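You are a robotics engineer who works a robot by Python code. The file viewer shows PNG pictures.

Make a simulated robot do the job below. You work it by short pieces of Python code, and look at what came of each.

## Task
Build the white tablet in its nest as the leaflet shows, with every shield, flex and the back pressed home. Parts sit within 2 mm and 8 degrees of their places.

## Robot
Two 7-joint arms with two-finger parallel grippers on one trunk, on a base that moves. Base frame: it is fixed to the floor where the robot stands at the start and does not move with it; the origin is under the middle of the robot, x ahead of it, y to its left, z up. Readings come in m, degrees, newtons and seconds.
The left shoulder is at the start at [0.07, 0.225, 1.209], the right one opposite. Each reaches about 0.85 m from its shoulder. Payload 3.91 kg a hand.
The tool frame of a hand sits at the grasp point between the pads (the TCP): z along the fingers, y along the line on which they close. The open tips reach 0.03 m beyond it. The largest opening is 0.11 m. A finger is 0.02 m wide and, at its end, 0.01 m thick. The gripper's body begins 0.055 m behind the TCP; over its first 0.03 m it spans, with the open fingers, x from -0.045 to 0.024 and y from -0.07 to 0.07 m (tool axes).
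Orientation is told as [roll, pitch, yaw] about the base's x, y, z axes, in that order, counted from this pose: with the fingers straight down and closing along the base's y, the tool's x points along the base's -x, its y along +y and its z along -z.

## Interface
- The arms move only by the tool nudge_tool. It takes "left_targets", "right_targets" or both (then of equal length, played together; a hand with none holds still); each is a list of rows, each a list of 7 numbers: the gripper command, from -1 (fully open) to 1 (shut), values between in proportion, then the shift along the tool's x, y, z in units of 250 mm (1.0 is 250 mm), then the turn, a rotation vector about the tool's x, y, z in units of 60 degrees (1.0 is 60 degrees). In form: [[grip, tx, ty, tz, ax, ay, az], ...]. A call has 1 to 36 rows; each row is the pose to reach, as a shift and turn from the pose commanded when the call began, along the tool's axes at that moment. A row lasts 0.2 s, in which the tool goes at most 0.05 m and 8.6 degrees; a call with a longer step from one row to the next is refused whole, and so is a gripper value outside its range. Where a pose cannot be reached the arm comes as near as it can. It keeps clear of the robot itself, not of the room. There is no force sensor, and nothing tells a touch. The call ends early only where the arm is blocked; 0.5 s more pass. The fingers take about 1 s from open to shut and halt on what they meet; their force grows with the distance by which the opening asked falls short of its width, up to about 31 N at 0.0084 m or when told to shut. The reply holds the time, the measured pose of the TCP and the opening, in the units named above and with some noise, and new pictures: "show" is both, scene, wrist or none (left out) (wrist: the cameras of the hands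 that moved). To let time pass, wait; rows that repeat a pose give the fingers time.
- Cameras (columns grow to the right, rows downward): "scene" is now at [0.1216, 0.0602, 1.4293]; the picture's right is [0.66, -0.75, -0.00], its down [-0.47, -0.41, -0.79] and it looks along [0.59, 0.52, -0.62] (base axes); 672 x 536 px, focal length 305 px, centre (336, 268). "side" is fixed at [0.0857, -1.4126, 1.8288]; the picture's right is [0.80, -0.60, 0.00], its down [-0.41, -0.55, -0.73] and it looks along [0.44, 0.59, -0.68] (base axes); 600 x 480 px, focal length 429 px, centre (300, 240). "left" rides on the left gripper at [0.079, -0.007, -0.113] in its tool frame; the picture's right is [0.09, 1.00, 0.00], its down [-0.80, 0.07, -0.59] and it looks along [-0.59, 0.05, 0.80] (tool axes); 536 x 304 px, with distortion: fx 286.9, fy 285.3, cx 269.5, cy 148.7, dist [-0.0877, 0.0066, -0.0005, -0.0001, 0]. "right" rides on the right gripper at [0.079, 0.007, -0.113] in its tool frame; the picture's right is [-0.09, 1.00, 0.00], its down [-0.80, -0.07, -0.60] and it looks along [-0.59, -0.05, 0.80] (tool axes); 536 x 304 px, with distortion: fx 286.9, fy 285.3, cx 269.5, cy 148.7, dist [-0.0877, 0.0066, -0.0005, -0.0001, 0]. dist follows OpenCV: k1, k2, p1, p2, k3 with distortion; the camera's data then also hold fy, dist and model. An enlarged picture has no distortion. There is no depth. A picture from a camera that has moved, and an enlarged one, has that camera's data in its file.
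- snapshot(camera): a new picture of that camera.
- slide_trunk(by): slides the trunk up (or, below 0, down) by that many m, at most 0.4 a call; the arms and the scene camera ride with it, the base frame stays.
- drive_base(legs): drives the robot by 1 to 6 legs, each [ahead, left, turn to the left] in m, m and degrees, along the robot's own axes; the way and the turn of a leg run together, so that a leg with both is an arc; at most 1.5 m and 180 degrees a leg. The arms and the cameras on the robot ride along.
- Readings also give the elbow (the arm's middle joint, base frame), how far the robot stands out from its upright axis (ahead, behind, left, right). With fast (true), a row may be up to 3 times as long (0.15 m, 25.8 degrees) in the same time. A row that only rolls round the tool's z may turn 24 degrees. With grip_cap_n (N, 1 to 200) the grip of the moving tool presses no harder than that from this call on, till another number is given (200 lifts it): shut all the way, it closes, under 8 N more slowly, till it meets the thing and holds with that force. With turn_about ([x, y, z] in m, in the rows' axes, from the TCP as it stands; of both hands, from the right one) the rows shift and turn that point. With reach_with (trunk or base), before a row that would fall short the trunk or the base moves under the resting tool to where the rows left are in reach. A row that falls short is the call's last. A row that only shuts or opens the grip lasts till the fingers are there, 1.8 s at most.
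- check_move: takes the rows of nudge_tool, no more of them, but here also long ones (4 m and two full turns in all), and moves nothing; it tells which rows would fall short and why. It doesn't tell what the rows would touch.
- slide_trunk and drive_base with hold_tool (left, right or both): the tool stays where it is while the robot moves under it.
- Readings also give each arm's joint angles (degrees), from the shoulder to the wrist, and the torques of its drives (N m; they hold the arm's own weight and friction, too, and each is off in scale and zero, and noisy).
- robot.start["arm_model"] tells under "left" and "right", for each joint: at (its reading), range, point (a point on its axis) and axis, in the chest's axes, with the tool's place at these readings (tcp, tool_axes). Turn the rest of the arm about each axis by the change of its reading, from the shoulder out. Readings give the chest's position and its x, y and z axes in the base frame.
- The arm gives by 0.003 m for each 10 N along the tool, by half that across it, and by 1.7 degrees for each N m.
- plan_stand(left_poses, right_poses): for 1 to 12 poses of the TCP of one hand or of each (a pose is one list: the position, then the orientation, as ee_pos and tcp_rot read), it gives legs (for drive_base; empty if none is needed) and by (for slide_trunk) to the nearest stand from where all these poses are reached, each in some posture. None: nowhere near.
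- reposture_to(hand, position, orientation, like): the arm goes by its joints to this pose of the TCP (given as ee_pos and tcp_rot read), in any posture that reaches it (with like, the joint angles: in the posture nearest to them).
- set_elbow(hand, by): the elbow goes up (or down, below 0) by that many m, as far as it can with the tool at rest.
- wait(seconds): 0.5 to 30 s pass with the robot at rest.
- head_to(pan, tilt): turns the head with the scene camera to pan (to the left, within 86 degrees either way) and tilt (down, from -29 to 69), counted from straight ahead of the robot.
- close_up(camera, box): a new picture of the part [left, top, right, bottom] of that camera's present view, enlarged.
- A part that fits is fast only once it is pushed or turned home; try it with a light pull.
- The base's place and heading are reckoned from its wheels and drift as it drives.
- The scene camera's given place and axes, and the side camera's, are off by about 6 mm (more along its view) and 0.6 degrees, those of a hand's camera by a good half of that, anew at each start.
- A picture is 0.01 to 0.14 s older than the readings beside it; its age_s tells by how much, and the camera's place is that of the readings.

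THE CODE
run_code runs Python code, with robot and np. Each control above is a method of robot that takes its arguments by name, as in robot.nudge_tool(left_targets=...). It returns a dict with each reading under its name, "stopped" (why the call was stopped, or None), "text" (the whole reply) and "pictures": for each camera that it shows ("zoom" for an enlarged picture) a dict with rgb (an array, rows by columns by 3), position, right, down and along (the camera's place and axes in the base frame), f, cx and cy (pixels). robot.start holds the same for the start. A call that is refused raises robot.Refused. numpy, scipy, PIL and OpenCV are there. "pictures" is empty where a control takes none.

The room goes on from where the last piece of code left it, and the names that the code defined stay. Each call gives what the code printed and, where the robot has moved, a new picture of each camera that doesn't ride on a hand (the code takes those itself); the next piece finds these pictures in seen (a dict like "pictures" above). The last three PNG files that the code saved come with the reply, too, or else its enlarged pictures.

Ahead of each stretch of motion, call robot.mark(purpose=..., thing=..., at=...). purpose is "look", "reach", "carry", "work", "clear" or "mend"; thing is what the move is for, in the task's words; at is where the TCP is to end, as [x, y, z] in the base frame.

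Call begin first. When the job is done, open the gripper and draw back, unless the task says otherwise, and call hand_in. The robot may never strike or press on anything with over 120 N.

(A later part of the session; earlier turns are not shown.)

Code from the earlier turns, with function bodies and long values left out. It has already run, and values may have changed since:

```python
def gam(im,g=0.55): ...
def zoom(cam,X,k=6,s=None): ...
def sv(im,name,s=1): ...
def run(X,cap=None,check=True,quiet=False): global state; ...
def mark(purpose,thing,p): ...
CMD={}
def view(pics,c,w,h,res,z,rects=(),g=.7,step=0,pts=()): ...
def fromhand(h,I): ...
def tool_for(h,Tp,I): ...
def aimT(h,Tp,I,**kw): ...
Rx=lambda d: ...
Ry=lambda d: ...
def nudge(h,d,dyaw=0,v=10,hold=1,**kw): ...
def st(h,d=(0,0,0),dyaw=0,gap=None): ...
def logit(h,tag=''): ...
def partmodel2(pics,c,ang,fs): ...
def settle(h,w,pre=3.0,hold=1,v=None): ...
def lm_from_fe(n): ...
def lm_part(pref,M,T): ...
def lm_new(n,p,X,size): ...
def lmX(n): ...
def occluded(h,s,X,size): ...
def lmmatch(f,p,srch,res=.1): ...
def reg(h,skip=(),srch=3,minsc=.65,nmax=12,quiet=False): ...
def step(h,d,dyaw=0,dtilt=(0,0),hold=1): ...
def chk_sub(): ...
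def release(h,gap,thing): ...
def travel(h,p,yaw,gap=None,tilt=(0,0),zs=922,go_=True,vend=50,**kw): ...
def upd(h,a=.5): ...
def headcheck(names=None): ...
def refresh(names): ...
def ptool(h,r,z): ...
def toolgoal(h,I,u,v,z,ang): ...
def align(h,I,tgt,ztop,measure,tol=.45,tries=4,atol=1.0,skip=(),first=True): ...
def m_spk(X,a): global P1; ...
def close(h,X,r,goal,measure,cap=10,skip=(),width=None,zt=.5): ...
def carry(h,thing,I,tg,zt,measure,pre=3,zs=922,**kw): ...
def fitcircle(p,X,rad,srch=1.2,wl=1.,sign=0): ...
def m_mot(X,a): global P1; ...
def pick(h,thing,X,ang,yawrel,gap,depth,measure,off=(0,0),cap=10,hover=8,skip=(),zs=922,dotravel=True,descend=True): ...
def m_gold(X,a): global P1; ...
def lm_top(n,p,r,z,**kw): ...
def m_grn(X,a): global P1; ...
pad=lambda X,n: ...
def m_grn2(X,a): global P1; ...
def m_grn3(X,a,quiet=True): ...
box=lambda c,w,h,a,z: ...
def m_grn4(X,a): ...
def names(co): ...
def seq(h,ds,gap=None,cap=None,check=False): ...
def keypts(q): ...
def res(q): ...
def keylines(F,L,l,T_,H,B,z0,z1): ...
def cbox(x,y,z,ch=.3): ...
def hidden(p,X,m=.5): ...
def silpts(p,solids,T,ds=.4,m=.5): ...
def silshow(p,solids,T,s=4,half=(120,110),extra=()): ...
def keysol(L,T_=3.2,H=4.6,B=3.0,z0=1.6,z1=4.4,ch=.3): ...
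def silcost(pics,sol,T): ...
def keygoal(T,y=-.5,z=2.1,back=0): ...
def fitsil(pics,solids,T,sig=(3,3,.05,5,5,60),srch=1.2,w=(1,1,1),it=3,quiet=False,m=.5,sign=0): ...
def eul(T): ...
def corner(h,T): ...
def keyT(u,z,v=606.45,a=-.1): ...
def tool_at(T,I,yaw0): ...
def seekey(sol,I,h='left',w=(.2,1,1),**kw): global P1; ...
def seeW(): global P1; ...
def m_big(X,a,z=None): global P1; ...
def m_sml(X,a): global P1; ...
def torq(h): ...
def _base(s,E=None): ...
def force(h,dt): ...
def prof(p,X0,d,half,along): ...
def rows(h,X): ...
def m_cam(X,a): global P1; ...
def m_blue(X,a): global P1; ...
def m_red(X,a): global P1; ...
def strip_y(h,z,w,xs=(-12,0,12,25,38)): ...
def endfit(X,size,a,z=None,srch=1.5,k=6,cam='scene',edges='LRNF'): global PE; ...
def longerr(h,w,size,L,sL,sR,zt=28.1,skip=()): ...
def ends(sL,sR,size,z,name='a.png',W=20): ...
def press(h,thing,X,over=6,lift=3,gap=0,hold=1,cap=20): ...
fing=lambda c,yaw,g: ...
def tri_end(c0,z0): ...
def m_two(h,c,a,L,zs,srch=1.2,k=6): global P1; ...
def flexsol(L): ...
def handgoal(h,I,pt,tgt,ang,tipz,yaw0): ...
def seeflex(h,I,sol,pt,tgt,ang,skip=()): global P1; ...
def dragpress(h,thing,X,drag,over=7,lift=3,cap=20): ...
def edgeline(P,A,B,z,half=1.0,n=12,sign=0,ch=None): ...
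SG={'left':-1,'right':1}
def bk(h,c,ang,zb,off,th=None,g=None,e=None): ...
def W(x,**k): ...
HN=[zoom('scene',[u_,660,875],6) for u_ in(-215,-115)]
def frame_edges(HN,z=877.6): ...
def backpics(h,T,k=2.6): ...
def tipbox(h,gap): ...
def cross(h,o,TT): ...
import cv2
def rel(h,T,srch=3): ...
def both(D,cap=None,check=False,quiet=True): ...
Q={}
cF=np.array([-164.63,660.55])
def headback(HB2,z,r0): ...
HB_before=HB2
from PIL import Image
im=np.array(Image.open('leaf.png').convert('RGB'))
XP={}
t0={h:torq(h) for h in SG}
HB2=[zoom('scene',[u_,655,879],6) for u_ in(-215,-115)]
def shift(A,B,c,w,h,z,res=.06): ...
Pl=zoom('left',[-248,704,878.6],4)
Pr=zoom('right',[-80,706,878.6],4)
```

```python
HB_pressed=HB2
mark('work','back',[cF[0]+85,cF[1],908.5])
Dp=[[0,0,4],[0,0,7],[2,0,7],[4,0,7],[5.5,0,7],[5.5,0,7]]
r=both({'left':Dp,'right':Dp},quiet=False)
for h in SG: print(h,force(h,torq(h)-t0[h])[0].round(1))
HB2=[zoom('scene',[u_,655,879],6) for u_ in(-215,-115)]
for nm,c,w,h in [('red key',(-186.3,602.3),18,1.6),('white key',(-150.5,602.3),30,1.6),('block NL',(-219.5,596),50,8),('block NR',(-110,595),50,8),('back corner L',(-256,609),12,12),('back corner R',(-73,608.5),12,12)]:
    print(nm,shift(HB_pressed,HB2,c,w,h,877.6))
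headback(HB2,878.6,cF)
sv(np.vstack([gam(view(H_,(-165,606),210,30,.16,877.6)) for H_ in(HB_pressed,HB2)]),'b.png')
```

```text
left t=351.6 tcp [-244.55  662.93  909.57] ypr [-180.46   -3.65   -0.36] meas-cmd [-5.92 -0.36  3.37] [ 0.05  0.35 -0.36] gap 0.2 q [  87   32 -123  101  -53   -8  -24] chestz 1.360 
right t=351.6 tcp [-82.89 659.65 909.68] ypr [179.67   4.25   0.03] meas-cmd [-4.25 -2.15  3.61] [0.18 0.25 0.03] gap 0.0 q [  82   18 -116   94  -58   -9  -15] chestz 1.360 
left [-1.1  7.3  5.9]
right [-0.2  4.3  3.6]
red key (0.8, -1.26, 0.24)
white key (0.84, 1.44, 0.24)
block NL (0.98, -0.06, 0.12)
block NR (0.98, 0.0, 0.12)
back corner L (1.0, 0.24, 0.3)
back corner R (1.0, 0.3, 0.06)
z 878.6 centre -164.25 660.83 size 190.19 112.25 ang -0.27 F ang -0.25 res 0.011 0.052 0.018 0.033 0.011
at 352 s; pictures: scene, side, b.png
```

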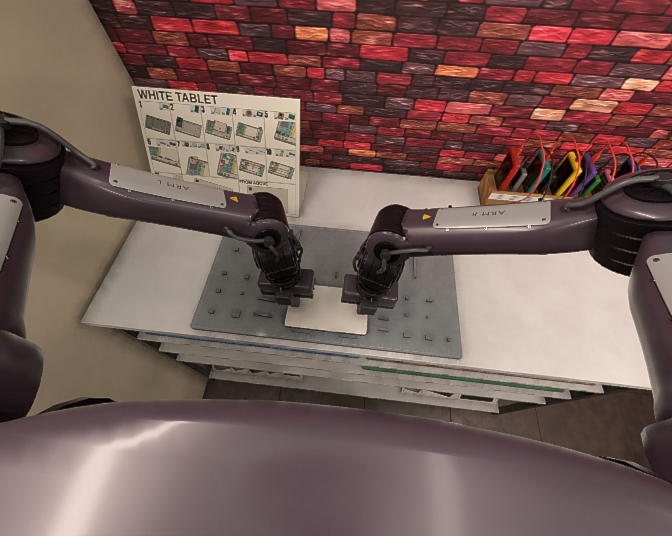

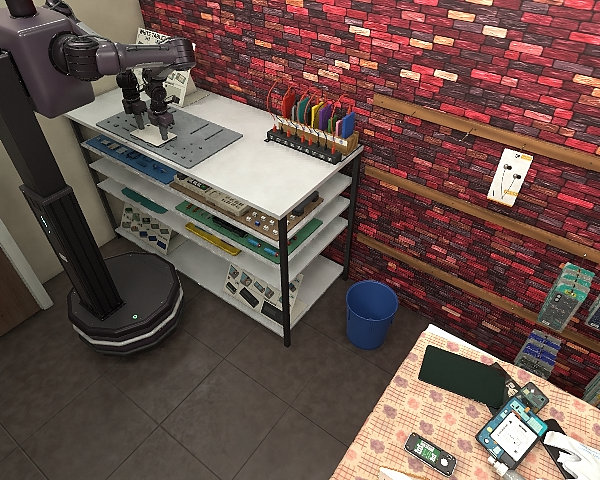

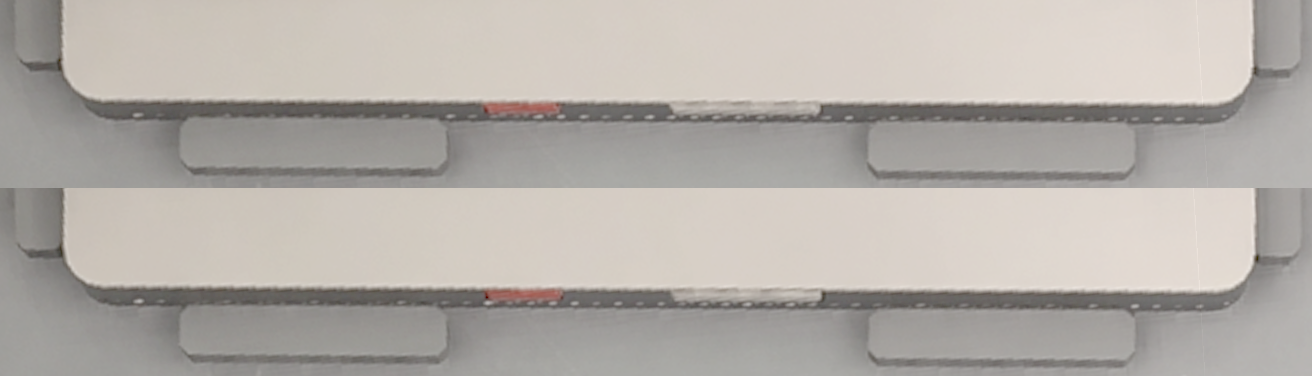

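```python
XR={}
for h in SG:
    s=SG[h];c=st(h);w0=c+np.r_[-4,0,2,0,0,0,0];w1=c+np.r_[-4,0,10,0,0,0,0]
    CM=CMD[h];rowsR=[w0,w1];end=np.r_[c[0]+s*130,640,1010,c[3],0,0,110]
    for k in range(1,9):
        t=k/8;f=t*t*(3-2*t);x=w1+(end-w1)*f;x[2]=w1[2]+(end[2]-w1[2])*np.sin(t*np.pi/2);x[6]=110*min(1,t*1.3);rowsR.append(x)
    XR[h]=np.array(rowsR+[rowsR[-1]])
mark('clear','back',XR['right'][-1][:3])
r=run(XR,200);print(r['stopped'])
HB3=[zoom('scene',[u_,655,879],6) for u_ in(-215,-115)]
headback(HB3,878.6,cF)
sv(zoom('scene',[-165,660,878],6).rgb,'a.png',1.6)
sv(np.vstack([gam(view(H_,(-165,606),70,14,.06,877.6)) for H_ in(HB_before,HB_pressed,HB3)]),'b.png')
sv(zoom('side',[-165,660,878],6).rgb,'c.png',1.6)
```

```text
left t=354.8 tcp [-369.5   638.   1009.72] ypr [-180.55   -0.22   -0.07] meas-cmd [-0.87 -2.   -0.28] [-0.04 -0.22 -0.07] gap 109.2 q [ 104   59 -126  119  -66   -5  -33] chestz 1.362 
right t=354.8 tcp [  50.85  636.97 1009.63] ypr [179.65   0.19  -0.22] meas-cmd [-0.51 -3.03 -0.37] [ 0.16  0.19 -0.22] gap 110.1 q [  97   43 -116  118  -68   -5  -17] chestz 1.362 
None
z 878.6 centre -164.23 660.86 size 190.23 112.25 ang -0.29 F ang -0.29 res 0.016 0.05 0.024 0.021 0.009
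at 355 s; pictures: scene, side, a.png, b.png, c.png
```

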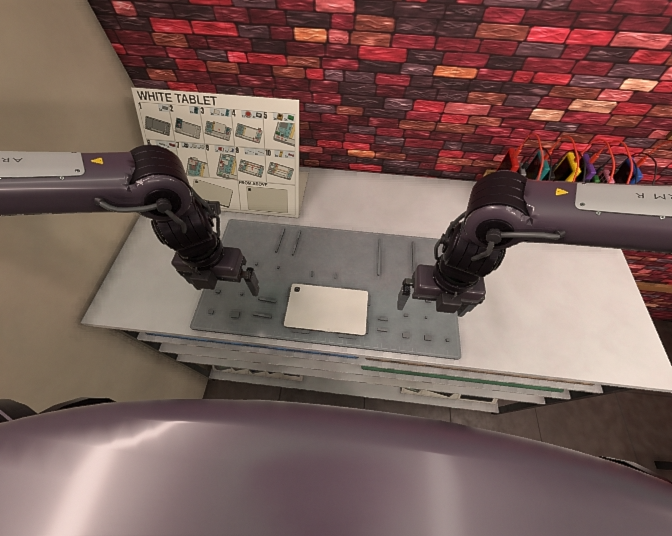

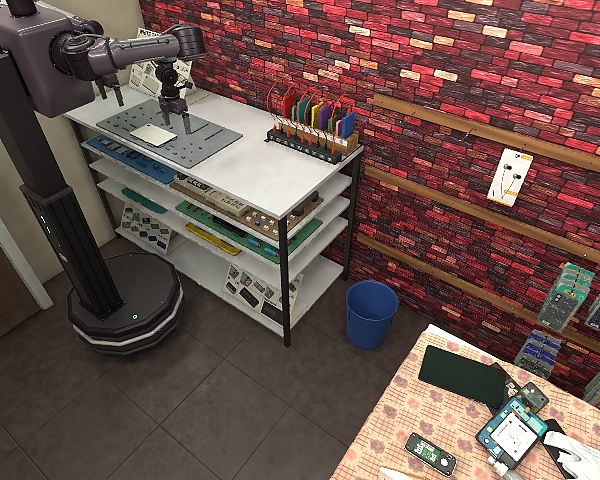

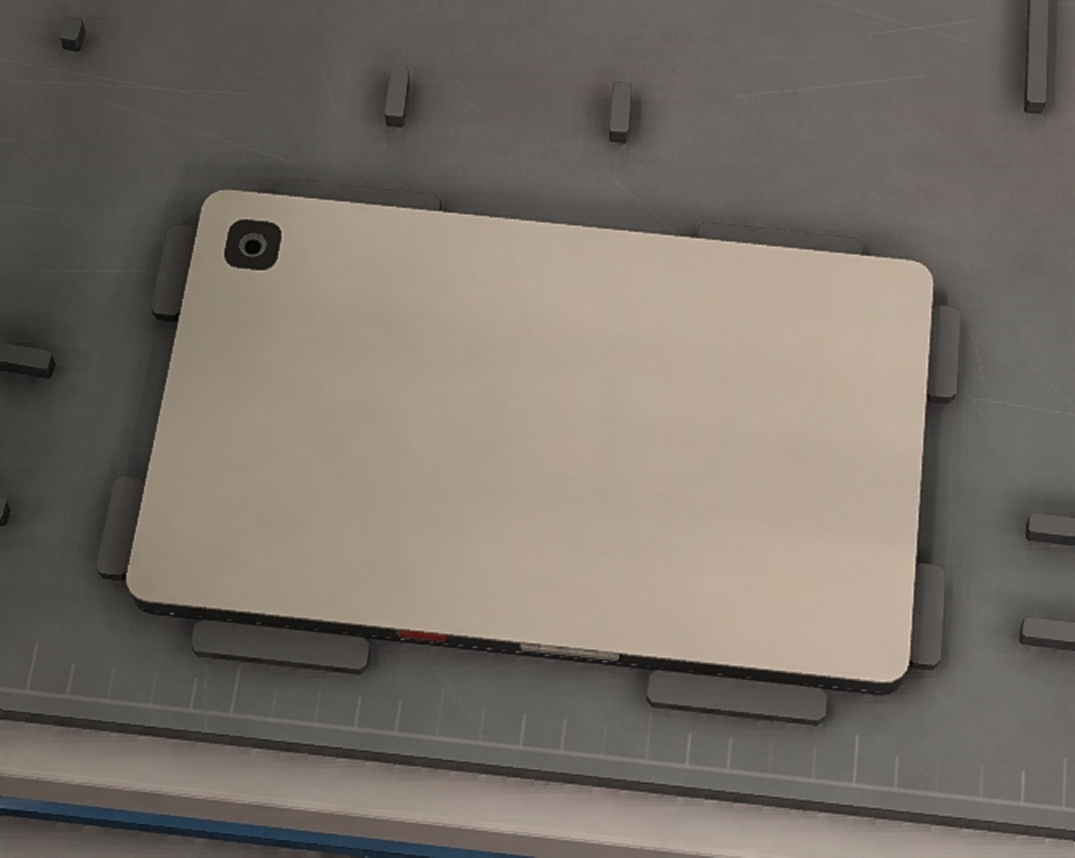

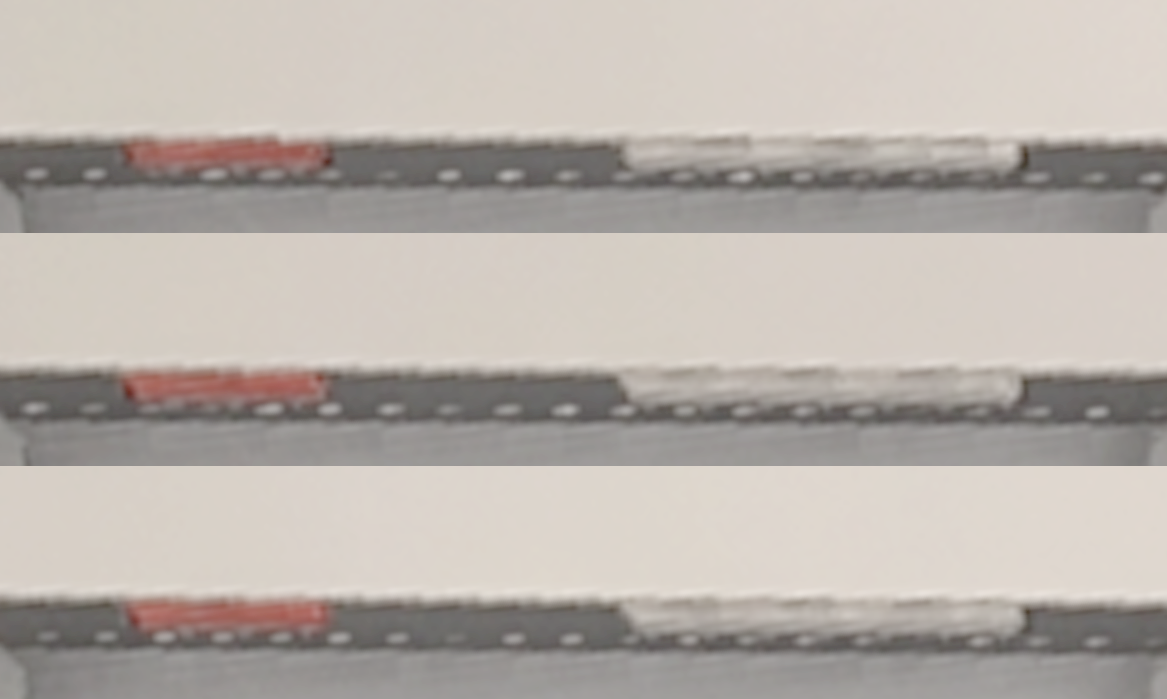

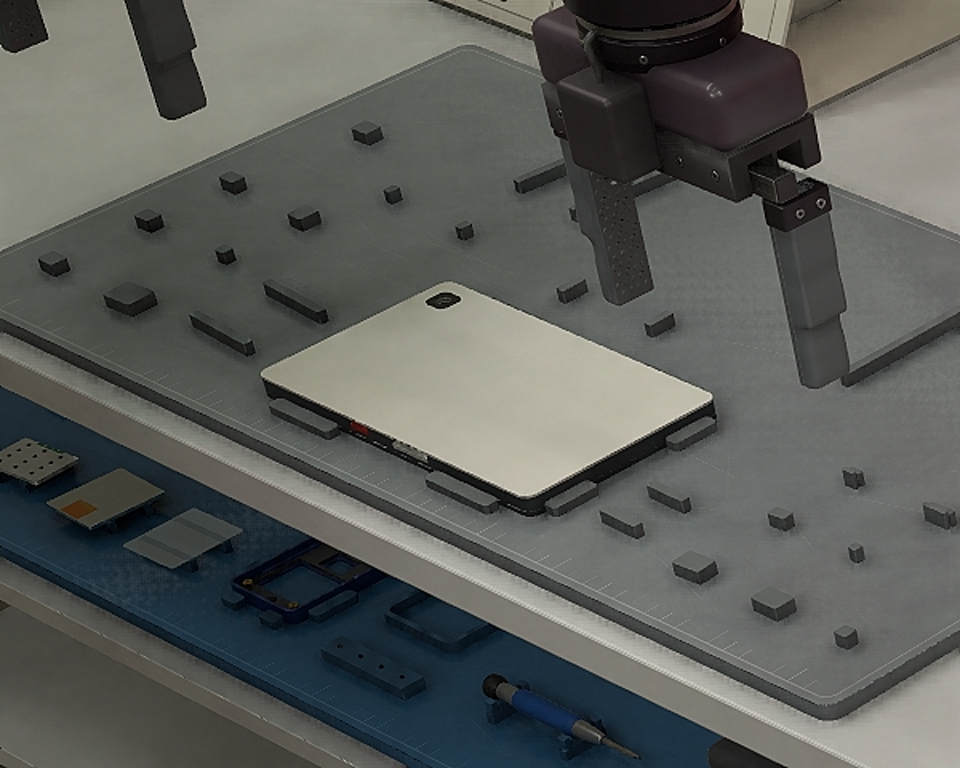

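```python
def keypos(H_):
    im=view(H_,(-186,603.0),24,1.2,.04,877.6).astype(float);r_=(im[...,0]-im[...,1]).mean(0);r_=np.clip(r_-np.median(np.r_[r_[:80],r_[-80:]]),0,None);r_=np.clip(r_/np.percentile(r_,75),0,1);r_[r_<.25]=0
    u_=-198+.04*(np.arange(len(r_))+.5);return round((r_*u_).sum()/r_.sum(),2)
def lens(H_):
    im=view(H_,(-245.2,701.8),5.6,5.6,.04,877.6).astype(float).mean(2);m=cv2.GaussianBlur(im,(0,0),4);t=(m.min()+np.percentile(m,85))/2
    n_,lab=cv2.connectedComponents((m<t).astype(np.uint8));y,x=np.nonzero(lab==lab[70,70]);return round(-248+.04*x.mean(),2),round(704.6-.04*y.mean(),2),len(x)
for nm,H_ in[('open',HN),('laid',HB_before),('pressed',HB_pressed),('pulled',HB2),('end',HB3)]:
    print(nm,'red key u',keypos(H_),'corner L',edgeline(H_[0],(-256.3,604.3),(-253.5,602.4),877.6,1.2,n=4,sign=-1)[0],'corner R',edgeline(H_[1],(-75.0,601.7),(-72.0,603.5),877.6,1.2,n=4,sign=-1)[0])
print('lens',lens(HN[:1]),lens(HB3[:1]))
sv(np.hstack([gam(view(H_[:1],(-245,702),20,20,.04,877.6)) for H_ in(HN,HB3)]),'a.png')
sv(np.vstack([np.hstack([gam(view(H_[:1],(-254,606),16,12,.04,877.6)),gam(view(H_[1:],(-75,606),16,12,.04,877.6))]) for H_ in(HB_before,HB_pressed,HB3)]),'b.png')
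```

```text
open red key u -186.52 corner L [-255.09  603.07] corner R [-73.38 602.4 ]
laid red key u -186.31 corner L [-255.09  603.06] corner R [-73.32 602.3 ]
pressed red key u -186.47 corner L [-255.13  603.01] corner R [-73.28 602.24]
pulled red key u -186.15 corner L [-254.93  603.3 ] corner R [-73.29 602.25]
end red key u -186.18 corner L [-254.88  603.38] corner R [-73.27 602.21]
lens (np.float64(-244.67), np.float64(701.93), 9104) (np.float64(-244.25), np.float64(702.2), 7962)
at 355 s; pictures: a.png, b.png
```

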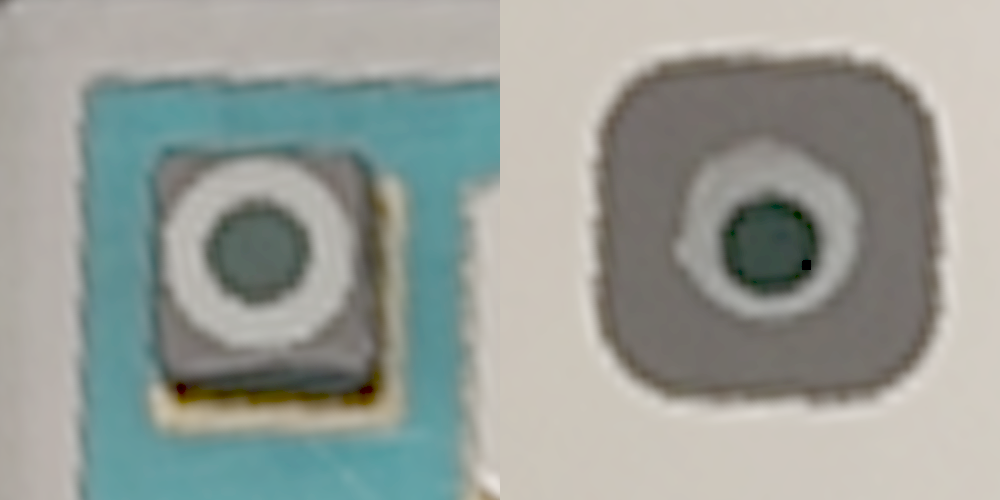

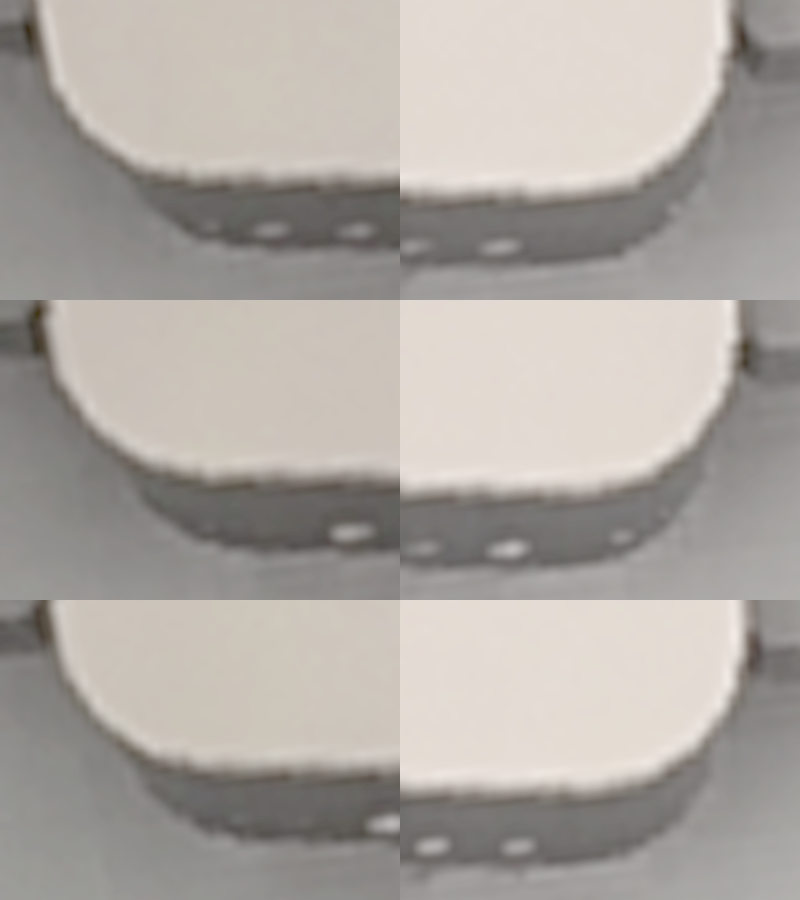

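Request:
hand_in()

```text
Handed in.
```

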